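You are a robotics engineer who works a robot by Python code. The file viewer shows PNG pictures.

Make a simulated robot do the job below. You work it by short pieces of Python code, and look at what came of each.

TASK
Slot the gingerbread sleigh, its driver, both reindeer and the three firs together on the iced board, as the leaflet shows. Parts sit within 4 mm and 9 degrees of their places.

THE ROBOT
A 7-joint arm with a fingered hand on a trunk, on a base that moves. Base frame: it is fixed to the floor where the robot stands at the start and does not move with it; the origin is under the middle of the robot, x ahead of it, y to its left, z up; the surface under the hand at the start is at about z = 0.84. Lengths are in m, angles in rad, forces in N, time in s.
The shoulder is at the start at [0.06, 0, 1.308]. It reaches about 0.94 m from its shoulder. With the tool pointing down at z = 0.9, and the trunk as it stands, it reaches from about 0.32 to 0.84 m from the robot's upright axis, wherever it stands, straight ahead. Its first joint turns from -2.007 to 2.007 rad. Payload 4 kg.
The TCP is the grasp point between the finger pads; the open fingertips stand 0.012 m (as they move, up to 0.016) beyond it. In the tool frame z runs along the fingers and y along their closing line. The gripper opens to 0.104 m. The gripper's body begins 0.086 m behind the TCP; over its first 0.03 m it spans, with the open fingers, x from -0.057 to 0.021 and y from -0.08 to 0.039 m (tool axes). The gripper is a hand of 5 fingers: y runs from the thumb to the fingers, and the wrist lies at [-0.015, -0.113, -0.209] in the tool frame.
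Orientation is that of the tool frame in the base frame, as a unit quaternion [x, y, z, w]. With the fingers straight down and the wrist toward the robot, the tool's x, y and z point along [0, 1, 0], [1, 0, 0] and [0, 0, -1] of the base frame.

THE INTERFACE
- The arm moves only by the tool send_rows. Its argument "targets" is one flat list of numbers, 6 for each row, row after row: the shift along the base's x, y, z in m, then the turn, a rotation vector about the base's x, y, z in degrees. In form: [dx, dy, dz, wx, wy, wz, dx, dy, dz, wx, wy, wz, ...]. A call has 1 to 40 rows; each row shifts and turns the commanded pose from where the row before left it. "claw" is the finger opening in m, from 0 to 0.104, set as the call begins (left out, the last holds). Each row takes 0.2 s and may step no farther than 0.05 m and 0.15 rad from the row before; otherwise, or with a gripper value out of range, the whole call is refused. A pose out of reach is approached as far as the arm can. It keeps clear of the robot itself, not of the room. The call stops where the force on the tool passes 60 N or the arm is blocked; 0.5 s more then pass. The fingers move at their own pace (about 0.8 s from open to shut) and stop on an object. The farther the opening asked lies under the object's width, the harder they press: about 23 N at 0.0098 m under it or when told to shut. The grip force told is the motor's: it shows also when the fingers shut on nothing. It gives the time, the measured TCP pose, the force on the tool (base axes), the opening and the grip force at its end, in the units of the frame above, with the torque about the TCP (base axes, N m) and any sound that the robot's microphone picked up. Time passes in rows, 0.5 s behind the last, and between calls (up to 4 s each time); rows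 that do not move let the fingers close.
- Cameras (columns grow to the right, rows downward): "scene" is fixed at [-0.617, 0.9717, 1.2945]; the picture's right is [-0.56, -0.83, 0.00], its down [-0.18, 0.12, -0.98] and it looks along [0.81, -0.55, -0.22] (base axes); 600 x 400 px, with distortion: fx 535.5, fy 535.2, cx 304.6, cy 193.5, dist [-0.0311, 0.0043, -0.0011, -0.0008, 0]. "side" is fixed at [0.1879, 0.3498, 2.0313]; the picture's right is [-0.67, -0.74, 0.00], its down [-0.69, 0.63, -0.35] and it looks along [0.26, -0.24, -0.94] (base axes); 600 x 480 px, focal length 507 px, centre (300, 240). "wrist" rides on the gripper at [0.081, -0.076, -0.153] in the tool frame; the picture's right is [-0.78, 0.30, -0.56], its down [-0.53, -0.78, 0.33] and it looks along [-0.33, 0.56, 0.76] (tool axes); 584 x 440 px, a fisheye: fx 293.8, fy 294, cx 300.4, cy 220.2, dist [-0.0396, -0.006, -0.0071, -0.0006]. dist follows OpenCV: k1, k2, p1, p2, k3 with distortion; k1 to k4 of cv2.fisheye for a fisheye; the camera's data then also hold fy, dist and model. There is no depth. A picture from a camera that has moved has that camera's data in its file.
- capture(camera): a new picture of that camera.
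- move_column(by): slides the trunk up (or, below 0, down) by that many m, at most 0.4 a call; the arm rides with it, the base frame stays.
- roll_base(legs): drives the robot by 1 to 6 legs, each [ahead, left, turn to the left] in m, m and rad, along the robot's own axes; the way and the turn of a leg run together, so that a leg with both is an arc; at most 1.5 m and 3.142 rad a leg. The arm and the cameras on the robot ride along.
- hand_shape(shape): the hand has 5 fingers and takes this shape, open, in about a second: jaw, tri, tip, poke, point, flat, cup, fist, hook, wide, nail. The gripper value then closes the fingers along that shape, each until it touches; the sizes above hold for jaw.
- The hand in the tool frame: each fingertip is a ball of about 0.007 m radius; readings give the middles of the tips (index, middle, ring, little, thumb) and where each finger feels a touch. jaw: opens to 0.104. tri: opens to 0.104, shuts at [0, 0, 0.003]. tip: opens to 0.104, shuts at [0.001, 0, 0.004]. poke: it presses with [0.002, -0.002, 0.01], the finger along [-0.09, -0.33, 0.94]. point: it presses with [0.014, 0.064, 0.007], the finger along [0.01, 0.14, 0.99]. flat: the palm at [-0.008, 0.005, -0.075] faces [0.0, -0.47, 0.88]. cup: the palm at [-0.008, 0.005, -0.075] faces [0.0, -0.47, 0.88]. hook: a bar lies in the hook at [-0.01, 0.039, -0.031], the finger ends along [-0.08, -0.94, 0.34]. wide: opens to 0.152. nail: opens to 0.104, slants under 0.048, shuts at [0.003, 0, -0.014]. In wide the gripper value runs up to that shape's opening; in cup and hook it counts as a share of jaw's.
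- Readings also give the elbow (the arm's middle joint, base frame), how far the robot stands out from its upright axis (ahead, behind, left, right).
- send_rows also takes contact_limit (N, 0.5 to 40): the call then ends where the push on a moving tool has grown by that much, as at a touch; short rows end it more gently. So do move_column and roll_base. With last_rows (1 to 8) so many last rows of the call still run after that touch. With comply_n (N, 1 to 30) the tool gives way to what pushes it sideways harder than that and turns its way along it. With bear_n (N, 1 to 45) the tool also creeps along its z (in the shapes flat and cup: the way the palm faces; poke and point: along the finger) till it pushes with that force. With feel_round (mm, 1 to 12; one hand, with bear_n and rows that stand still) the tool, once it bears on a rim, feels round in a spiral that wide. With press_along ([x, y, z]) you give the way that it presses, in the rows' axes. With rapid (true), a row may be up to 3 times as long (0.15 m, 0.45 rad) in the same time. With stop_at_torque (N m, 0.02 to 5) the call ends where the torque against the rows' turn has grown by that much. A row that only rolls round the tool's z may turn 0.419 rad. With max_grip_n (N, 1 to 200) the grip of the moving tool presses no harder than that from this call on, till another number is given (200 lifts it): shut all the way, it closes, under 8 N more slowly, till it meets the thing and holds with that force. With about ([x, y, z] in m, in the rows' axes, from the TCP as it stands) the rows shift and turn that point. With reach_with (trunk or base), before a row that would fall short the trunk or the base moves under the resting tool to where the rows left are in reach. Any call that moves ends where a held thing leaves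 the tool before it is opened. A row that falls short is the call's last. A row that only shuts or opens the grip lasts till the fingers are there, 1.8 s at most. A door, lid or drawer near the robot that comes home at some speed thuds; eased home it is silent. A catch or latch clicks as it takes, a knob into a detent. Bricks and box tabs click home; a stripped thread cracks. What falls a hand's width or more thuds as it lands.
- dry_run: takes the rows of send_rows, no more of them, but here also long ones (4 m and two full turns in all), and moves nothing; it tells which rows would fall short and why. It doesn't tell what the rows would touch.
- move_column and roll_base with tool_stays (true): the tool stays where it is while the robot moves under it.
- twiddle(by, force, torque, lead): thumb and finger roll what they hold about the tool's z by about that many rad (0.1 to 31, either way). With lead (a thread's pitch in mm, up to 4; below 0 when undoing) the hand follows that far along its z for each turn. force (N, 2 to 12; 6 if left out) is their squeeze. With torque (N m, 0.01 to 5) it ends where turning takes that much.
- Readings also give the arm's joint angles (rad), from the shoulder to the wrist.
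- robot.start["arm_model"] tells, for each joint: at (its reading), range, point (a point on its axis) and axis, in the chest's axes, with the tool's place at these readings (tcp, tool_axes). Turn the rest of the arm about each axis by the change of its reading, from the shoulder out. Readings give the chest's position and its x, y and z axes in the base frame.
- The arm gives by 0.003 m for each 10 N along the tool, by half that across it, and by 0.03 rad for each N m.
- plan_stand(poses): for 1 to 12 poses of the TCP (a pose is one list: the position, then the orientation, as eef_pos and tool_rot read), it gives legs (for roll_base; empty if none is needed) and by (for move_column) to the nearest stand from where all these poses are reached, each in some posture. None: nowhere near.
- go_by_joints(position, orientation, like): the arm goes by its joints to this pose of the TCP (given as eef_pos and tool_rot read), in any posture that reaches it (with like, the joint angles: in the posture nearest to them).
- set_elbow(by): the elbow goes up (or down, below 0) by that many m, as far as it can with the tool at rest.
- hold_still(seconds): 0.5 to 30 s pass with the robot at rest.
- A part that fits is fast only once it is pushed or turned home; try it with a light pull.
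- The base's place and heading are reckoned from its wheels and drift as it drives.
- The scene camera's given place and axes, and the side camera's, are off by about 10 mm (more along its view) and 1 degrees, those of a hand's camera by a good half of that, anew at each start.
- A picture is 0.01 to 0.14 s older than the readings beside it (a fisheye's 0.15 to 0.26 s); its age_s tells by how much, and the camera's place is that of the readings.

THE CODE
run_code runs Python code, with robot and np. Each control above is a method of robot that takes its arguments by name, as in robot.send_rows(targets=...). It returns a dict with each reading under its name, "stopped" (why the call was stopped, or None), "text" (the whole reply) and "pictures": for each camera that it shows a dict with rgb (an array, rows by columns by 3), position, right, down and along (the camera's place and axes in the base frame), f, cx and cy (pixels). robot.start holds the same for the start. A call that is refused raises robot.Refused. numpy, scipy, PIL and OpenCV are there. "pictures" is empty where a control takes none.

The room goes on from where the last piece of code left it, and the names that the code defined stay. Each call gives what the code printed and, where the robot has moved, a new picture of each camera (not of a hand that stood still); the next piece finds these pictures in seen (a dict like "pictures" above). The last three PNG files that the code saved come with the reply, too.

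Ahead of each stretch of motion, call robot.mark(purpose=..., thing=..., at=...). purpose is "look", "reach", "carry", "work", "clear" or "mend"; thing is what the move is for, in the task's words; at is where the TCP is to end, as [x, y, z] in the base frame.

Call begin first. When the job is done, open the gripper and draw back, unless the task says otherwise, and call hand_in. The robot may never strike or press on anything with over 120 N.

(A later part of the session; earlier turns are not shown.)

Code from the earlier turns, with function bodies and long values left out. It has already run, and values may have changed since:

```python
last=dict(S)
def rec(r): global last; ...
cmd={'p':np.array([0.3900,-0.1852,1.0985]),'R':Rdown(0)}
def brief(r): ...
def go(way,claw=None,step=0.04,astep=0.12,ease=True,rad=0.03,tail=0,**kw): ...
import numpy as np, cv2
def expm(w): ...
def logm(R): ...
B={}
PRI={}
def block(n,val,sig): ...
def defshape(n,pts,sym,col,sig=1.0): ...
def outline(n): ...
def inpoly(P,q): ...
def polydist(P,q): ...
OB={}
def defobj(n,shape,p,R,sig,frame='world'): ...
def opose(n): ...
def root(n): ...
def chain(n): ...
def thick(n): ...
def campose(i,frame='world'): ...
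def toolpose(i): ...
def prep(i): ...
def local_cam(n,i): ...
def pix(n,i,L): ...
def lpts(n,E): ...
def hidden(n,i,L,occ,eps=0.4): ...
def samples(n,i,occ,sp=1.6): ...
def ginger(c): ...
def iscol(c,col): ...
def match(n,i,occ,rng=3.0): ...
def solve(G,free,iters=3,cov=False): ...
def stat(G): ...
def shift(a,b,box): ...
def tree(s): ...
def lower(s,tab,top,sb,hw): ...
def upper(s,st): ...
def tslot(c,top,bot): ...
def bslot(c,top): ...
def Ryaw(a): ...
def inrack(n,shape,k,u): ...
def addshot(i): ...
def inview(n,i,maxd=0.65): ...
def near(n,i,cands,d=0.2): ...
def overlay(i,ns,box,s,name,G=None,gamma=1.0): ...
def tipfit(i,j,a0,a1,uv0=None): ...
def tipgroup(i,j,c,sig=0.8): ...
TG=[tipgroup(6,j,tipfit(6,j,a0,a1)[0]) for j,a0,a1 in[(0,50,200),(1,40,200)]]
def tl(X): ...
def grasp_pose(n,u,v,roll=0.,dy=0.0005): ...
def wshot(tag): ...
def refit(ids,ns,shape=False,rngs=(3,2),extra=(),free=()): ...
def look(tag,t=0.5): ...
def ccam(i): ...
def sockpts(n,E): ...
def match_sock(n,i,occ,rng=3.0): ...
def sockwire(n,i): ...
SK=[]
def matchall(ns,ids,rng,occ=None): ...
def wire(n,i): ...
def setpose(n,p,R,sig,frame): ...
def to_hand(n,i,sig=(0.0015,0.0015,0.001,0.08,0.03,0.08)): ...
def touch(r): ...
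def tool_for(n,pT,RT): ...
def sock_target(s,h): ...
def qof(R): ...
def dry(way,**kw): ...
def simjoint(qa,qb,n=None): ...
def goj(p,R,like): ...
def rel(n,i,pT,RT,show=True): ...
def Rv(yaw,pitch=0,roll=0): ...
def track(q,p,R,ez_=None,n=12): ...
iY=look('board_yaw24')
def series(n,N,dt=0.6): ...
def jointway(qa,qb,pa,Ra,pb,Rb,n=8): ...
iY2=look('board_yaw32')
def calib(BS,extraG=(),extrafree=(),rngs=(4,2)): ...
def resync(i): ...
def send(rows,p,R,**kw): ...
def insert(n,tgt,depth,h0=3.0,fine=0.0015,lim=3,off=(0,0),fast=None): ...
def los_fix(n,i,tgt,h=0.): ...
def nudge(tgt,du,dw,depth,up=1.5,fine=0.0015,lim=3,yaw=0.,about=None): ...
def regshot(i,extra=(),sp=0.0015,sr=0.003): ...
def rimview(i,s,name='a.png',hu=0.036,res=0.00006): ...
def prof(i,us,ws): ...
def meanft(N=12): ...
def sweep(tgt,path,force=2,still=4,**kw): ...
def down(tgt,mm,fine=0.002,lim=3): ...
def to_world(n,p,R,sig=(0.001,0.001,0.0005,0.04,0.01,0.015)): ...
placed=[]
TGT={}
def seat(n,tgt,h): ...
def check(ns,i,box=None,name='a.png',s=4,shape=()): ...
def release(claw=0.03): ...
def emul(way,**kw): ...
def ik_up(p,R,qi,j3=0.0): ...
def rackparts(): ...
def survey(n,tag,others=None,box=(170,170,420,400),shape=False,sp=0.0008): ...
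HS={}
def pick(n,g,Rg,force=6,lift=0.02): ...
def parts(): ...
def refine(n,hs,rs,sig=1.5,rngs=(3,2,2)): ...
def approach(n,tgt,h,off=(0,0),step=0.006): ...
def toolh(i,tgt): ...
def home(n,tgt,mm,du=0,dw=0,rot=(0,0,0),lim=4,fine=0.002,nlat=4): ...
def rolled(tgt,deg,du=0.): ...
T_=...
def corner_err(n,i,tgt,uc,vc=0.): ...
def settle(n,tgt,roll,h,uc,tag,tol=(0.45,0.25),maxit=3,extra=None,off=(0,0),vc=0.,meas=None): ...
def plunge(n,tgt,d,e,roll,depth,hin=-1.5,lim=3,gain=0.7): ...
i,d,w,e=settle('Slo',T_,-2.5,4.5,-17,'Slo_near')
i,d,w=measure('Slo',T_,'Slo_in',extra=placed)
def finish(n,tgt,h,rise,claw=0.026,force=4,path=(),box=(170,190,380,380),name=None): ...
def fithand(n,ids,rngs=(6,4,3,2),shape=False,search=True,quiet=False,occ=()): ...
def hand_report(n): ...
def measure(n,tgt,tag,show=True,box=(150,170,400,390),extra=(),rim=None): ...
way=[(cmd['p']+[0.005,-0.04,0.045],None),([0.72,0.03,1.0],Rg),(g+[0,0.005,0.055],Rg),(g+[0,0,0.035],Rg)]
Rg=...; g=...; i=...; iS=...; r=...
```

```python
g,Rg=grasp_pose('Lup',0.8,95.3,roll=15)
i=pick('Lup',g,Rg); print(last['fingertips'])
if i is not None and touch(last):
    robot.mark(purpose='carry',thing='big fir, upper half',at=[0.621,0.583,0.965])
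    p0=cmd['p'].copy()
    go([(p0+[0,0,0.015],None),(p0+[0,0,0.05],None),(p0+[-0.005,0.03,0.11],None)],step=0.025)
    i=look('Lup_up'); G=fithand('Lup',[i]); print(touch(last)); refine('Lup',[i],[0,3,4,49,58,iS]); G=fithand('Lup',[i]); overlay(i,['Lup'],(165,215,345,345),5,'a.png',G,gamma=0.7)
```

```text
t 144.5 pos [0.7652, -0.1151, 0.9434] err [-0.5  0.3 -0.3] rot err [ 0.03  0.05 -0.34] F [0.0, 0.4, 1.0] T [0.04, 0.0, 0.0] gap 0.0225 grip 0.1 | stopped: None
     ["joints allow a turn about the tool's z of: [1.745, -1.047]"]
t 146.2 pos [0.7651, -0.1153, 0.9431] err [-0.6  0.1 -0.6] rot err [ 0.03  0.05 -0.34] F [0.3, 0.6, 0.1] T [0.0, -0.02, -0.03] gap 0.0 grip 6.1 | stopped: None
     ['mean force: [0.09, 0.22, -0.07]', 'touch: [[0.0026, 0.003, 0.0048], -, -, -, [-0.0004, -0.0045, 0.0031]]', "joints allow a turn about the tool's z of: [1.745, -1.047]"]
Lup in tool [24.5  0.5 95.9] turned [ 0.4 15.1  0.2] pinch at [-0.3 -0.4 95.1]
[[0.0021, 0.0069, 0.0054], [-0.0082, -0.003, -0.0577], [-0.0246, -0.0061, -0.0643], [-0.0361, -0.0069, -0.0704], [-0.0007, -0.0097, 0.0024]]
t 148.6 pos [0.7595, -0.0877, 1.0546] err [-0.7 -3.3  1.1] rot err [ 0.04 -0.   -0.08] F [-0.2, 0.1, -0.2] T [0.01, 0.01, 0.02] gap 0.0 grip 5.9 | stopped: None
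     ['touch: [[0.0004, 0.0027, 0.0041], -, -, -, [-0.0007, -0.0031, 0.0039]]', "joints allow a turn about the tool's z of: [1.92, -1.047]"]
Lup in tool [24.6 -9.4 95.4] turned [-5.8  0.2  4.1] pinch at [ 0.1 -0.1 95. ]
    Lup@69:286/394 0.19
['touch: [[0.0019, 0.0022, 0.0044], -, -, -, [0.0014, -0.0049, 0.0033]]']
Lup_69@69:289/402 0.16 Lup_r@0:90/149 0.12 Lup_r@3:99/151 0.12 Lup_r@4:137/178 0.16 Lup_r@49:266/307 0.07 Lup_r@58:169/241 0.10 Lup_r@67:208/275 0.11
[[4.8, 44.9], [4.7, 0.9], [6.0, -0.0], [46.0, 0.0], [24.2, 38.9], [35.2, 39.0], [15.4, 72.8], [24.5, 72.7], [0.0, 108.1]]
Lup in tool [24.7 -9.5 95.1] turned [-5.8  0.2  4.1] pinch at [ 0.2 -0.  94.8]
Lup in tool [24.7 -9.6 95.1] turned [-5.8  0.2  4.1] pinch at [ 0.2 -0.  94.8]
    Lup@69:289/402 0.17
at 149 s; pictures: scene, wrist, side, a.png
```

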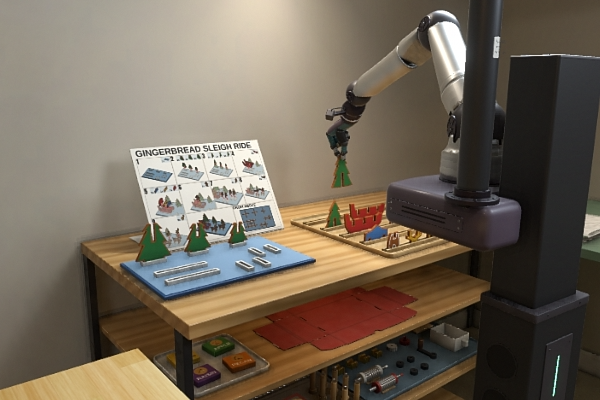

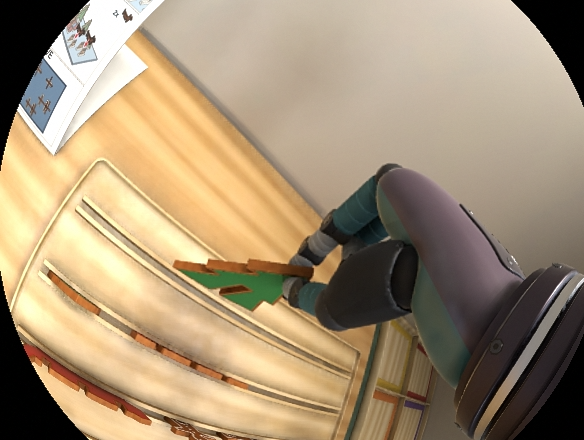

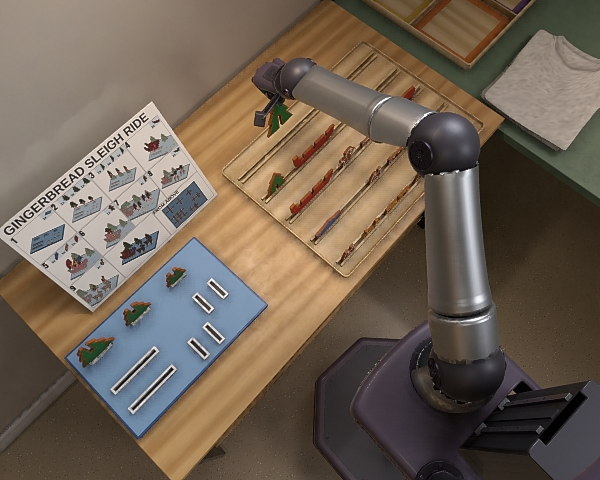

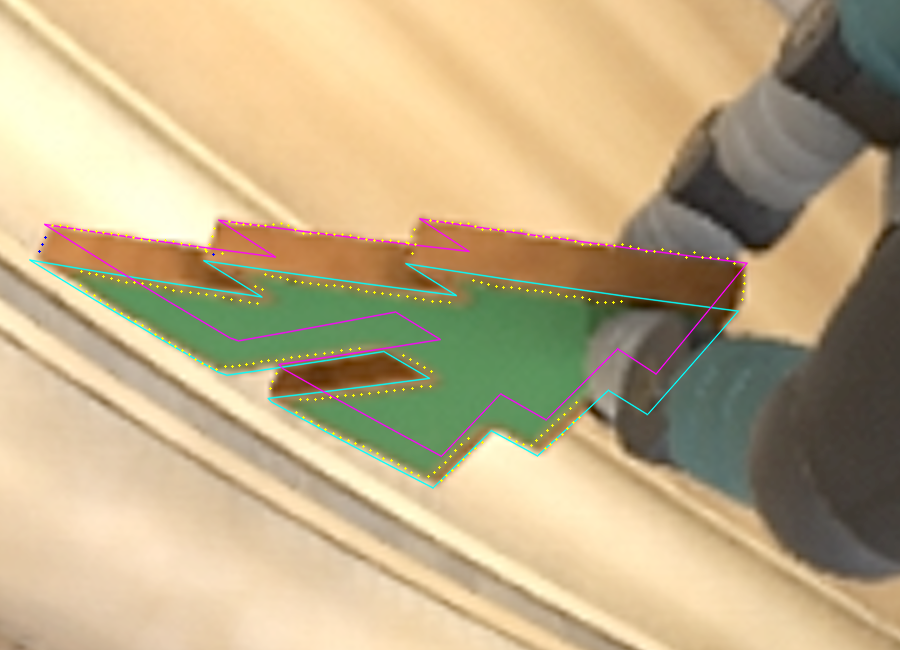

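```python
def cross_target(n,u,v):
    p,R=opose(n); Rb=opose('board')[1]; RT=Rb@expm([0,0,np.pi/2]) if abs(R[:,0]@Rb[:,0])>0.7 else Rb
    return p+R@np.array([u,0,v])/1000,RT
T_=cross_target('Llo',0,11); a,A=tool_for('Lup',T_[0]+[0,0,0.099],T_[1]); print(a)
Rm=expm(0.5*logm(A@cmd['R'].T))@cmd['R']
way=[([0.66,0.25,1.085],Rm),(a+[0,-0.05,0.025],A),(a,A)]
emul(way+[(a-[0,0,0.1],A)],rad=0.05)
if dry(way+[(a-[0,0,0.1],A)],rad=0.05):
    r=go(way,rad=0.05); print(r['joint angles'])
    i,d,w=measure('Lup',T_,'Lup_hover',extra=placed,box=(100,190,350,400))
```

```text
[0.62100382 0.58264856 1.06266746]
emul end [-0.19  1.41  1.07  0.98 -0.82  0.52 -0.82] lo [-0.2  0.7  0.5  1.  -0.8  0.3 -0.8] hi [ 0.5  1.4  1.2  1.6 -0.7  0.7  0. ]
dry: every row is in reach
t 154.1 pos [0.6222, 0.5824, 1.0633] err [ 1.2 -0.2  0.6] rot err [-0.05 -0.41  0.04] F [0.5, 0.1, -0.2] T [-0.01, -0.02, -0.01] gap 0.0002 grip 6.2 | stopped: None
     ['touch: [[0.001, 0.0023, 0.0039], -, -, -, [0.0003, -0.0053, 0.0029]]', "joints allow a turn about the tool's z of: [2.443, -0.698]"]
[-0.173, 1.253, 1.126, 0.988, -0.78, 0.646, -0.777]
Lup in tool [24.6 -3.2 95.5] turned [-1.7  0.3  4. ] pinch at [-0.2  0.4 94.8]
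    Lup@70:258/389 0.14
    board fit 925 0.12 [-0.9 -1.6  0.8  0.9 -2.6 -2. ] tool [ -0.56  -2.38 199.61]
REL Lup offset u,w,v mm [  1.79   3.86 101.15] rot deg [ 4.17 -0.63 -0.03]
at 155 s; pictures: scene, wrist, side, a.png
```

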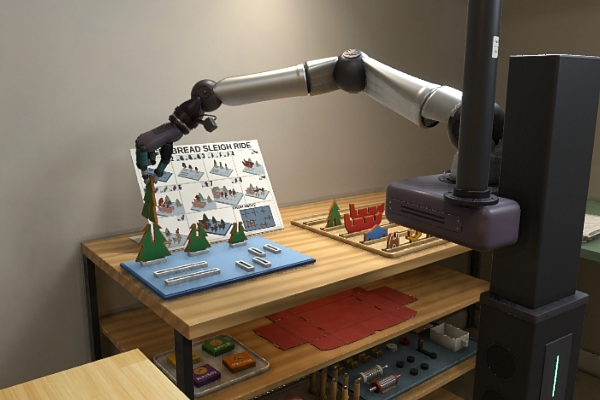

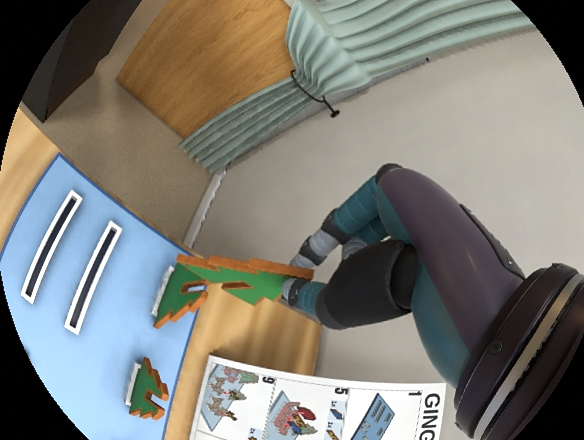

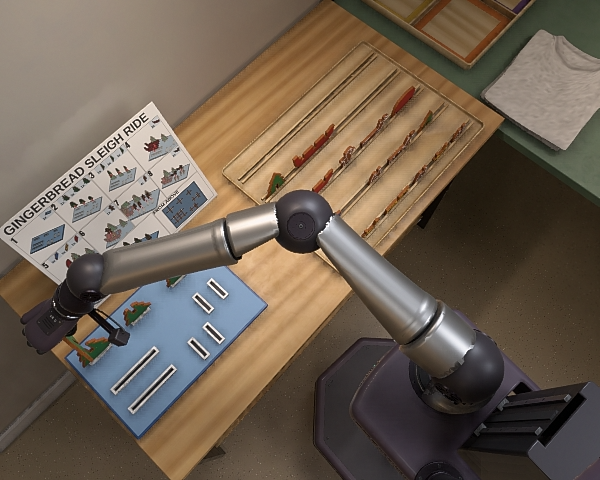

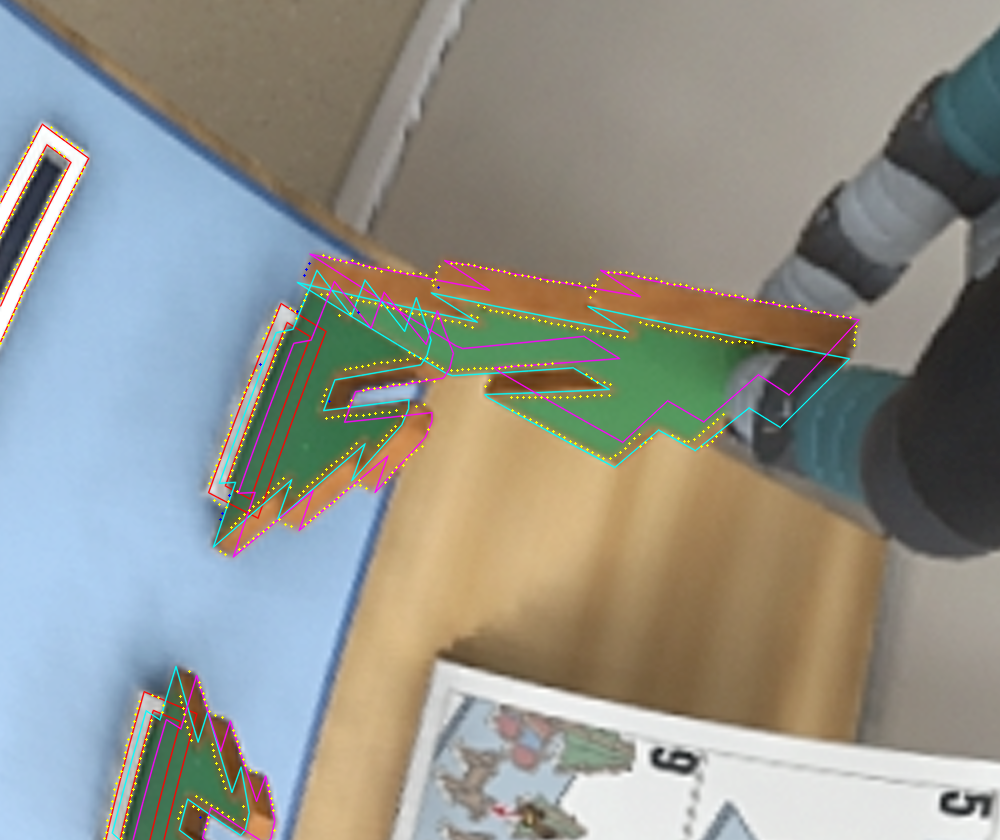

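```python
def calib(BS,rngs=(3,2),ns=None):
    ns=placed if ns is None else ns
    for i in BS: PRI['shot%d'%i]=(PRI['shot%d'%i][0],np.array([0.0007]*3+[0.0015]*3))
    for rng in rngs:
        GB=[]
        for i in BS:
            vis_=[n for n in ns if DONE.get(n,1e9)<=i]; oc=SK+vis_+[n for n in parts() if root(n)=='tool' and i==BS[-1]]
            GB+=matchall([s for s in SK if not (i in BUSY and s in BUSY[i])]+vis_,[i],rng,occ=oc)
        s=solve(GB+TG,['mount','po:board','sock']+['shot%d'%i for i in BS]+['po:'+n for n in SK+ns]+[k for k in B if k.startswith('len:')],3,cov=True)
    print('mount',(B['mount']*1000).round(2),(s['mount']*1000).round(2),'board',opose('board')[0].round(4),np.degrees(B['po:board'][3:]).round(2),B['sock'].round(2),[q['res']().round(1) for q in TG])
    print([ (i,((B['shot%d'%i]-PRI['shot%d'%i][0])*1000).round(1).tolist()) for i in BS])
    for n in ns: p,R=opose(n); pT,RT=TGT[n]; print('  ',n,((p-pT)@RT*1000).round(2),np.degrees(logm(RT.T@R)).round(2))
DONE={'Llo':48,'Mlo':57,'Slo':66}; BUSY={52:['s_M'],41:['s_L'],61:['s_S']}
PB0=opose('board')
calib([11,12,iY,iY2,41,48,52,57,61,66,70])
def retarget():
    global PB0
    P1=opose('board')
    for n in TGT:
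        p,R=TGT[n]; TGT[n]=(P1[0]+P1[1]@(PB0[1].T@(p-PB0[0])),P1[1]@PB0[1].T@R)
    PB0=P1
retarget()
i=70; GB=regshot(i,placed); fithand('Lup',[i],occ=placed); resync(i); T_=cross_target('Llo',0,11); rel('Lup',i,*T_)
approach('Lup',T_,93)
i,d,w=measure('Lup',T_,'Lup_near',extra=placed,box=(120,210,340,370))
```

```text
mount [-0.52  1.66  0.46  4.56 -2.39 -2.59] [0.43 0.42 0.93 1.51 1.14 1.67] board [0.6312 0.4634 0.8635] [-0.03 -0.04  0.44] [4.27 4.42 0.24] [array([-0.1, -0.4]), array([-0. ,  0.2])]
[(11, [-0.6, -0.4, -0.8, -1.3, 0.9, -0.5]), (12, [-0.1, -0.1, 0.1, 0.1, 1.1, -0.2]), (30, [-0.0, 0.1, 0.2, -0.7, -0.7, -0.0]), (40, [0.3, -0.3, -1.0, 0.1, 0.0, 1.6]), (41, [-0.1, 0.7, 0.1, 0.2, 0.5, -0.2]), (48, [0.4, -0.8, 0.0, -0.3, 0.6, -0.0]), (52, [0.4, 0.1, -0.3, 1.4, -0.4, -0.4]), (57, [-0.2, 0.3, 0.1, 0.3, -0.2, -0.9]), (61, [-0.2, 0.6, 0.1, -0.7, -0.9, 0.4]), (66, [0.2, -0.1, 0.7, 1.5, -0.9, 1.4]), (70, [-0.1, -0.2, 0.8, 0.3, -0.5, -1.0])]
   Llo [ 0.1  -1.67  0.91] [-0.15  0.18  0.1 ]
   Mlo [-0.65 -1.32  1.19] [ 0.02  0.2  -0.7 ]
   Slo [-0.79 -1.45  1.07] [ 0.02  0.24 -0.09]
Lup in tool [25.4 -4.1 94.5] turned [-1.8  0.3  3.9] pinch at [ 0.7  1.2 94.1]
    Lup@70:258/389 0.14
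REL Lup offset u,w,v mm [  2.63   4.08 100.58] rot deg [ 4.13 -0.51 -0.  ]
t 155.6 pos [0.6193, 0.5853, 1.0557] err [-0.5  1.  -1.2] rot err [ 0.12  0.31 -0.07] F [-1.3, -0.4, -0.4] T [0.01, 0.03, 0.02] gap 0.0001 grip 5.8 | stopped: None
     ['touch: [[0.0007, 0.0018, 0.0045], -, -, -, [0.0004, -0.005, 0.004]]', "joints allow a turn about the tool's z of: [2.443, -0.524]"]
Lup in tool [24.6 -4.2 94.8] turned [-2.1 -0.3  2.2] pinch at [ 0.9  0.9 94.1]
    Lup@71:256/392 0.15
    board fit 916 0.11 [-0.4  0.1  0.9  0.9 -3.1 -1. ] tool [ -0.82   1.69 191.7 ]
REL Lup offset u,w,v mm [-0.34 -0.18 93.74] rot deg [-0.33 -0.23 -1.67]
at 156 s; pictures: scene, wrist, side, a.png
```

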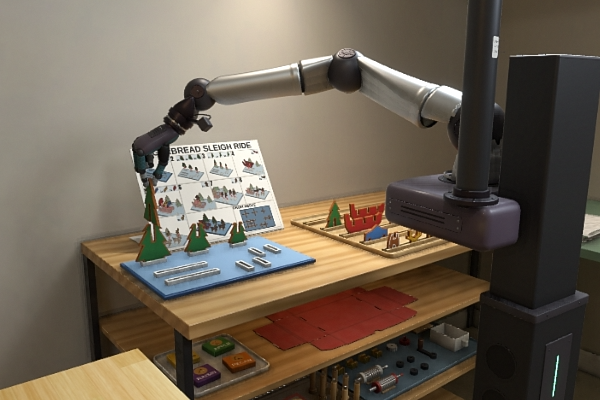

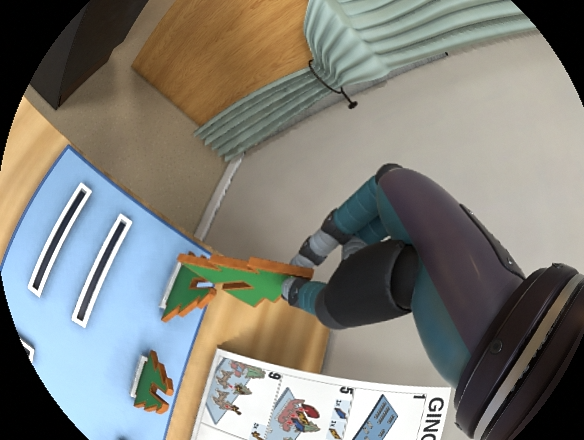

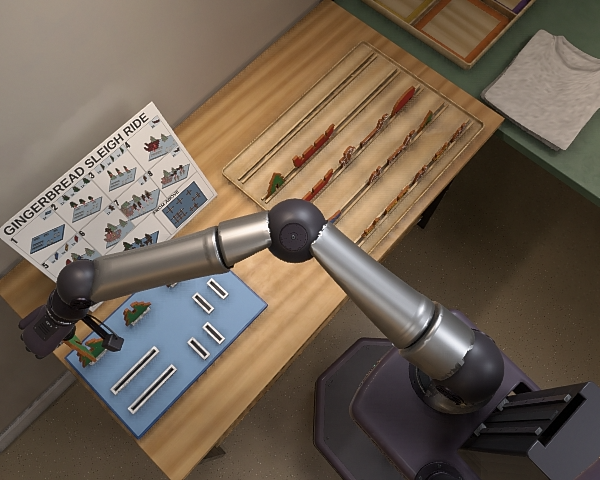

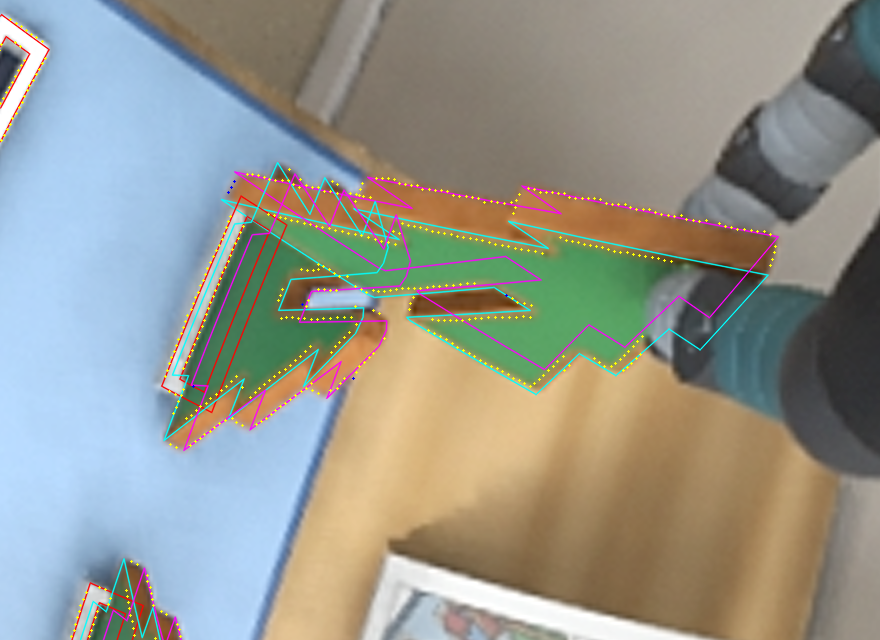

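```python
def descend(tgt,segs,lat=(0,0),yaw=0.,lim=3):
    """segs: (mm, mm per row); lateral shift and yaw go into the first rows"""
    RT=tgt[1]; z=RT[:,2]; rows=[]
    for L,st in segs:
        k=int(np.ceil(L/st)); rows+=[np.r_[-z*L/1000/k,0,0,0] for _ in range(k)]
    m=min(2,len(rows))
    for j in range(m): rows[j]=rows[j]+np.r_[RT@np.array([lat[0],lat[1],0])/1000/m,z*yaw/m]
    tot=np.sum(rows,0); z0=last['eef_pos'][2]; r=send([list(x) for x in rows],cmd['p']+tot[:3],expm(np.radians(tot[3:]))@cmd['R'],contact_limit=lim)
    dz=1000*(z0-r['eef_pos'][2]); print('   went down',round(dz,1)); return r,dz
r,dz=descend(T_,[(10,2),(31,4.5)],lat=(0.2,0.1),yaw=1.5)
i,d,w=measure('Lup',T_,'Lup_mid',extra=placed,box=(120,210,340,370))
print('slot top',corner_err('Lup',i,T_,0,45).round(2))
```

```text
t 159.0 pos [0.6196, 0.5843, 1.0166] err [ 0.1 -0.1 -0.1] rot err [-0.17  0.03  0.08] F [-0.1, 0.1, -0.4] T [0.0, -0.01, -0.03] gap 0.0001 grip 6.1 | stopped: None
     ['touch: [[0.0013, 0.0024, 0.0042], -, -, -, [-0.0005, -0.0053, 0.0025]]', "joints allow a turn about the tool's z of: [2.443, -0.524]"]
   went down 39.3
Lup in tool [24.9 -4.3 94.3] turned [-1.9 -0.4  2.2] pinch at [ 1.4  1.1 93.7]
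    Lup@72:236/352 0.14
    board fit 1060 0.13 [-0.5  0.2  0.6  0.  -2.4 -1.5] tool [ -1.35   1.15 150.65]
REL Lup offset u,w,v mm [-1.3  -0.95 53.09] rot deg [-0.3  -0.27 -0.18]
slot top [-1.52 -0.71 98.09]
at 160 s; pictures: scene, wrist, side, a.png
```

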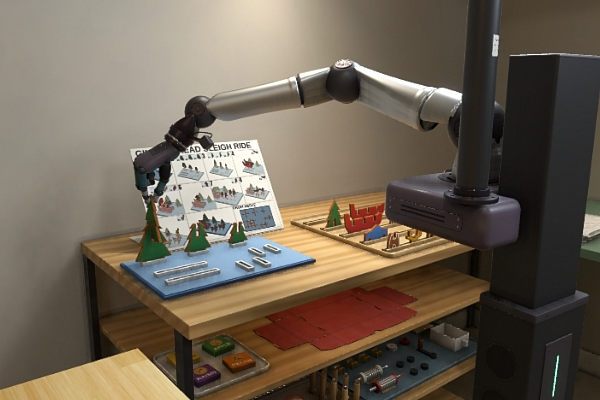

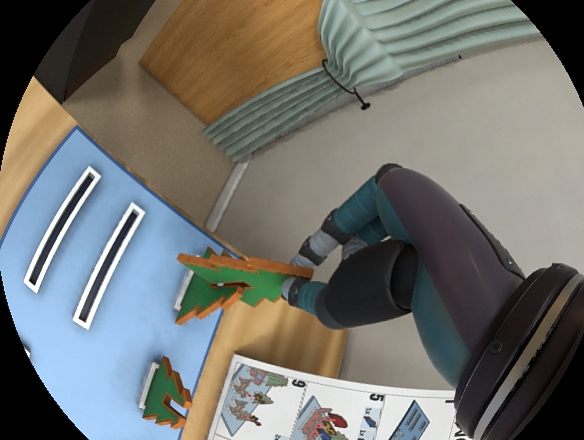

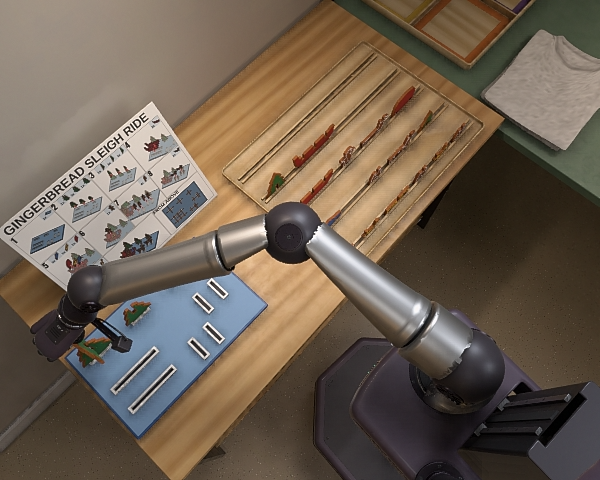

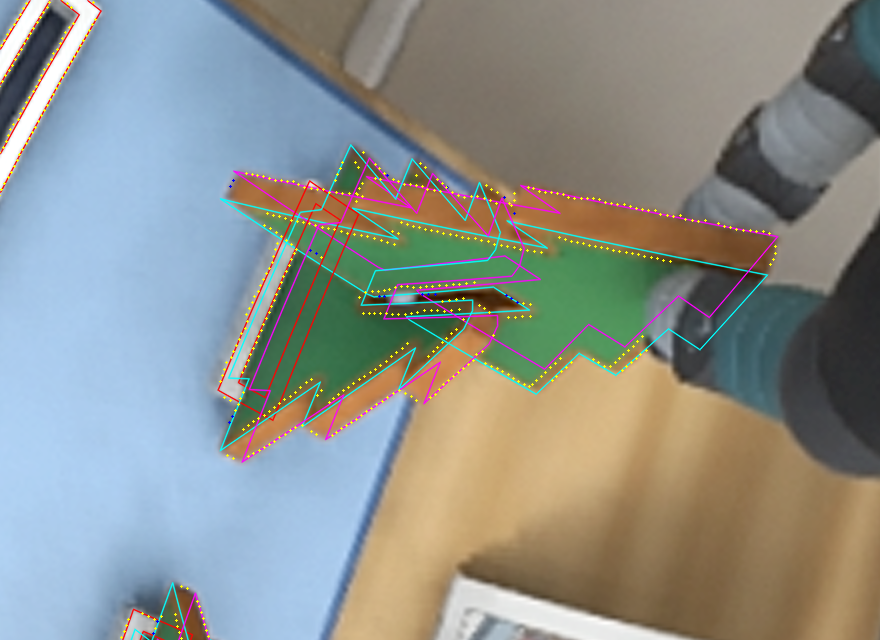

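```python
r,dz=descend(T_,[(14,1.8),(30,3.5),(12,1.5)],lat=(0.8,0.5))
i,d,w=measure('Lup',T_,'Lup_in',extra=placed,box=(120,190,340,380)); brief(last)
```

```text
t 164.6 pos [0.6211, 0.5852, 0.966] err [0. 0. 0.] rot err [-0.04  0.09 -0.11] F [0.9, 0.2, 0.6] T [0.02, -0.01, 0.0] gap 0.0016 grip 5.9 | stopped: stopped in row 23: the force on the tool changed by as much as was asked; the commanded pose now lies on the row's line, as far along as the tool got
     ['touch: [[0.0025, 0.0046, 0.0063], -, -, -, [0.0011, -0.0055, 0.0042]]', "joints allow a turn about the tool's z of: [2.443, -0.524]", "stopped in row 23: the force on the tool changed by as much as was asked; the commanded pose now lies on the row's line, as far along as the tool got"]
   went down 50.3
Lup in tool [25.9 -6.2 95.4] turned [-3.9  0.9  3.9] pinch at [ 0.  -0.2 95.2]
    Lup@73:202/284 0.13
    board fit 1320 0.2 [ 1.1  0.1  0.1 -0.3  4.1  0.2] tool [  0.15   2.14 101.69]
REL Lup offset u,w,v mm [-1.12 -1.76  2.74] rot deg [-2.17  1.37  1.52]
t 165.1 pos [0.6204, 0.5857, 0.9678] err [0.2 0.9 0.1] rot err [-0.04 -0.2  -0.1 ] F [0.0, 0.4, 0.1] T [0.0, 0.01, -0.02] gap 0.0016 grip 6.3 | stopped: None
     ['mean force: [-0.04, -0.03, 1.1]', 'touch: [[0.0011, 0.0041, 0.0065], -, -, -, [0.0001, -0.0046, 0.0036]]']
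at 165 s; pictures: scene, wrist, side, a.png
```

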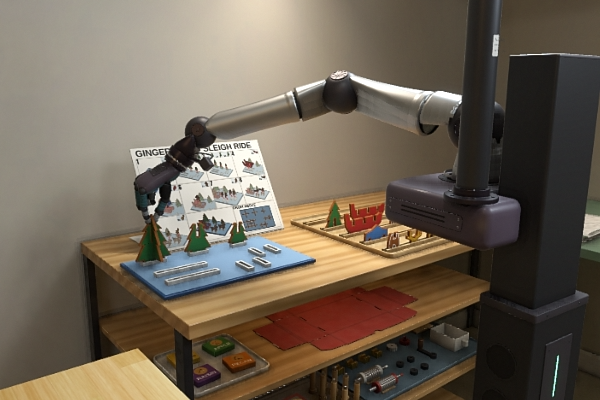

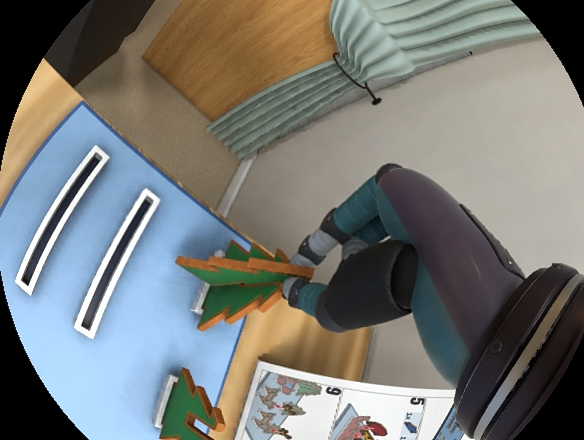

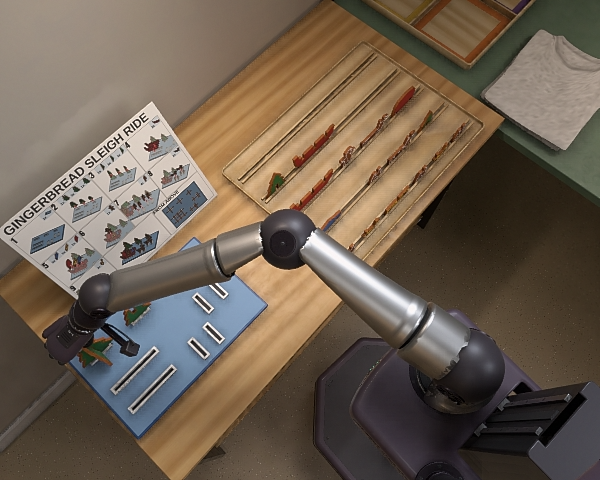

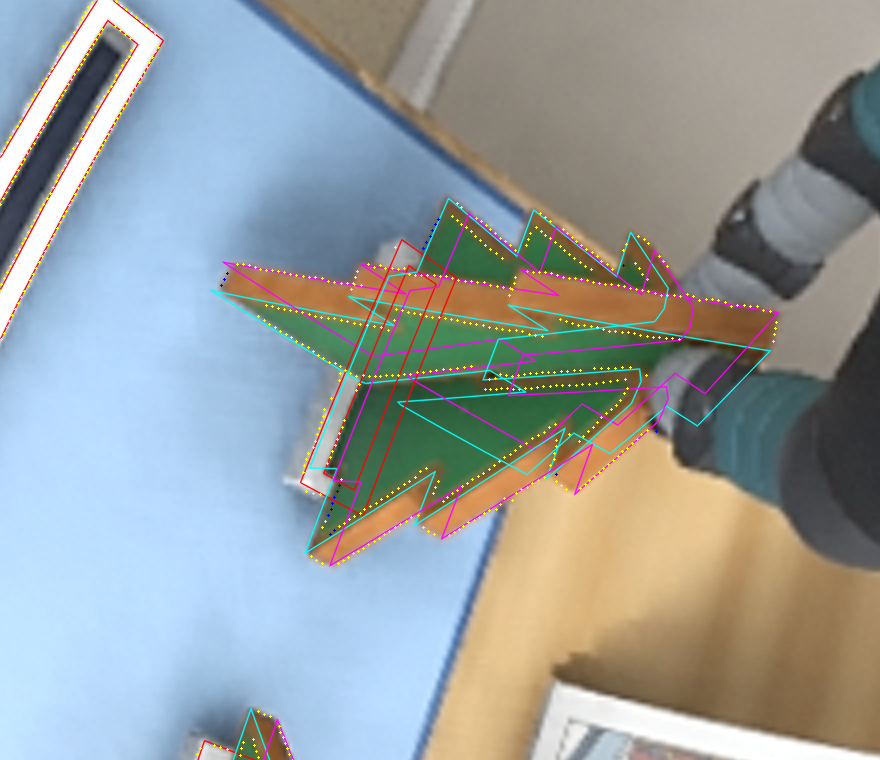

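```python
def letgo(n,tgt,h,rise,claw=0.026,box=(120,190,340,380),name=None,also=(),sig=(0.0015,0.0015,0.003,0.05,0.05,0.05),shift=(0,0,0)):
    robot.mark(purpose='clear',thing=name or n,at=list(cmd['p']+[0,0,rise]))
    release(claw); seat(n,tgt,h); PRI['po:'+n]=(np.zeros(6),np.array(sig))
    go([(cmd['p']+[0,0,rise*0.6],None),(cmd['p']+[0,0,rise]+np.array(shift),None)],step=0.03)
    i=look(n+'_done'); DONE[n]=i; check([n]+list(also),i,box); resync(i); return i
i=letgo('Lup',T_,0,0.035,name='big fir, upper half',also=['Llo'])
```

```text
t 166.5 pos [0.6204, 0.5858, 0.9676] err [ 0.2  1.  -0.1] rot err [ 0.06 -0.2   0.03] F [-0.8, -0.4, 0.0] T [0.01, -0.01, -0.03] gap 0.0256 grip 0.1 | stopped: None
     ['mean force: [0.04, -0.03, 0.0]', "joints allow a turn about the tool's z of: [2.443, -0.524]"]
t 167.7 pos [0.6197, 0.5841, 1.003] err [-0.5 -0.7  0.3] rot err [-0.06 -0.32  0.01] F [0.6, -0.1, -0.3] T [-0.02, -0.01, -0.01] gap 0.0256 grip 0.1 | stopped: None
     ["joints allow a turn about the tool's z of: [2.443, -0.524]"]
PLACED Lup offset [-1.02 -0.14 -0.31] rot [-0.2   0.91  0.05]
PLACED Llo offset [-0.12 -0.99 -0.02] rot [-0.45  0.22  0.41]
     Lup@74:183/264 0.12 Llo@74:184/266 0.21
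at 168 s; pictures: scene, wrist, side, a.png
```

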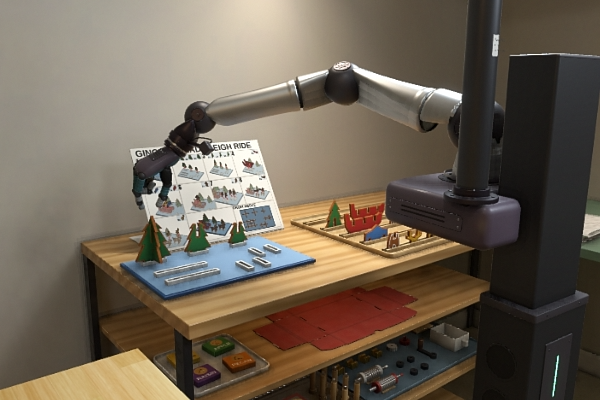

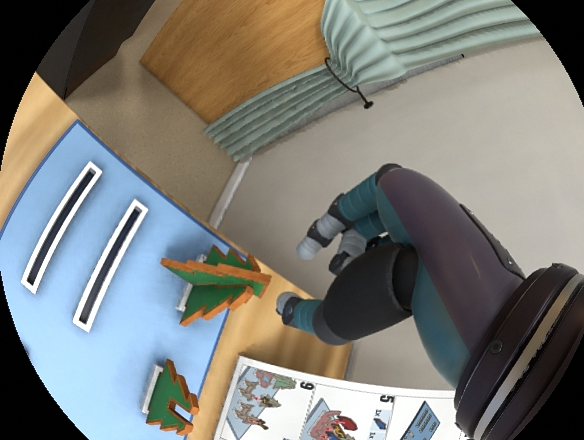

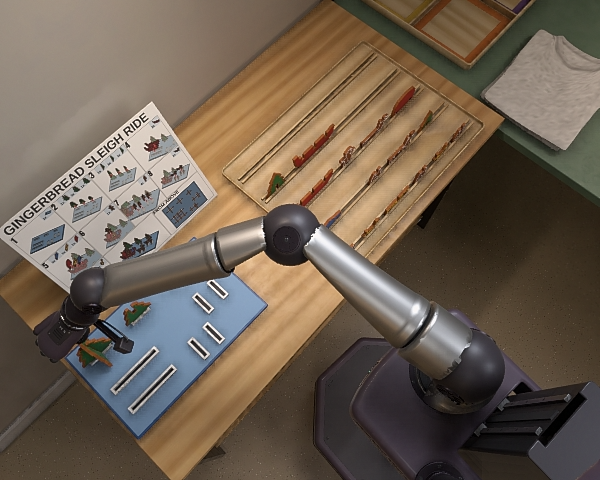

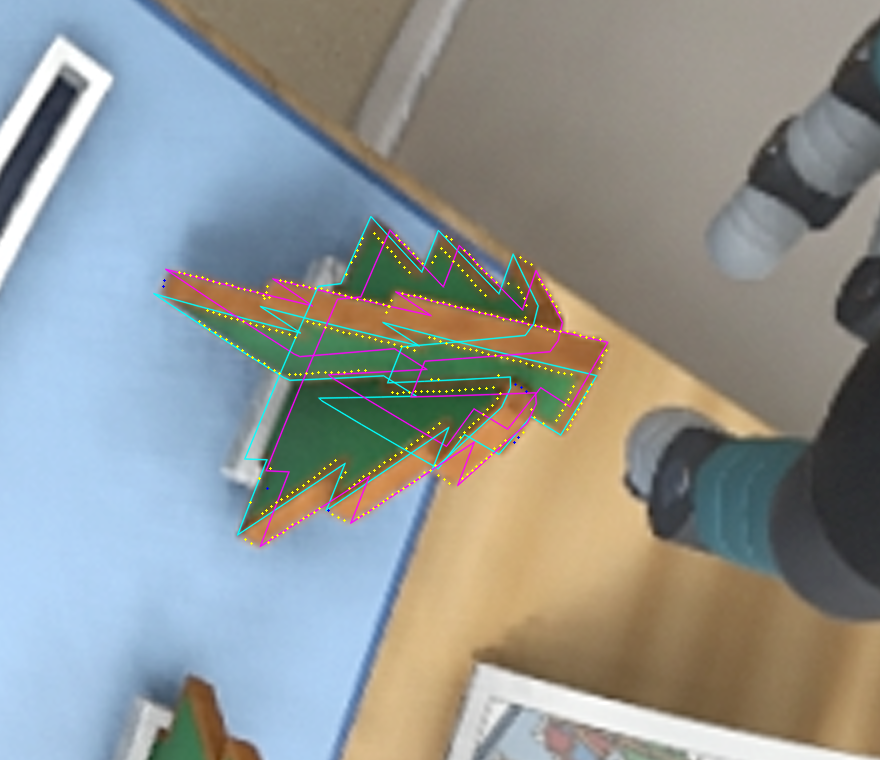

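```python
def reach(n,g,Rg,via,name,hov=0.035,claw=0.026,shape=True):
    way=list(via)+[(g+[0,0.004,hov+0.025],Rg),(g+[0,0,hov],Rg)]
    emul(way+[(g,Rg)],rad=0.05)
    if not dry(way+[(g,Rg)],rad=0.05): return None
    robot.mark(purpose='reach',thing=name,at=list(g))
    r=go(way,claw=claw,rad=0.05); print(r['joint angles'])
    if r['stopped']: return None
    i=survey(n,n+'_above',shape=shape); print(B['sh:'+OB[n]['shape']].reshape(-1,2).round(1).tolist()); return i
def Rmid(Ra,Rb,s=0.5): return expm(s*logm(Rb@Ra.T))@Ra
g,Rg=grasp_pose('Mup',0.8,78.5,roll=12)
iS=reach('Mup',g,Rg,[([0.62,0.50,1.02],Rmid(cmd['R'],Rg,0.1)),([0.65,0.12,1.0],Rmid(cmd['R'],Rg,0.92))],'middle fir, upper half')
```

```text
emul end [ 0.09  0.92 -0.09  1.62 -0.53 -0.07  0.25] lo [-0.2  0.7 -0.1  0.9 -0.8 -0.1 -0.8] hi [ 0.2  1.3  1.1  1.7 -0.5  0.7  0.3]
dry: every row is in reach
t 172.9 pos [0.6692, 0.004, 0.9596] err [ 0.7  0.5 -2.4] rot err [-0.27 -0.15  0.08] F [-0.6, -0.4, 0.3] T [-0.01, 0.01, -0.02] gap 0.0256 grip 0.0 | stopped: None
     ["joints allow a turn about the tool's z of: [2.967, -2.443]"]
[0.106, 0.841, -0.051, 1.637, -0.55, -0.017, 0.253]
Mup@75:162/219 0.11 sideB@75:53/132 0.25 sideA@75:97/102 0.14 blue@75:8/22 0.68 [ 1.  -0.2 -2.1 -0.7 -0.4  2.1]
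Mup [0.6675 0.0041 0.8446] [ 0.28  0.08 -0.04]
[[4.8, 34.8], [4.8, 2.2], [6.0, 0.0], [37.6, 0.0], [20.4, 31.8], [29.1, 32.1], [12.5, 60.1], [20.0, 60.3], [0.0, 90.2]]
at 173 s; pictures: scene, wrist, side, a.png
```

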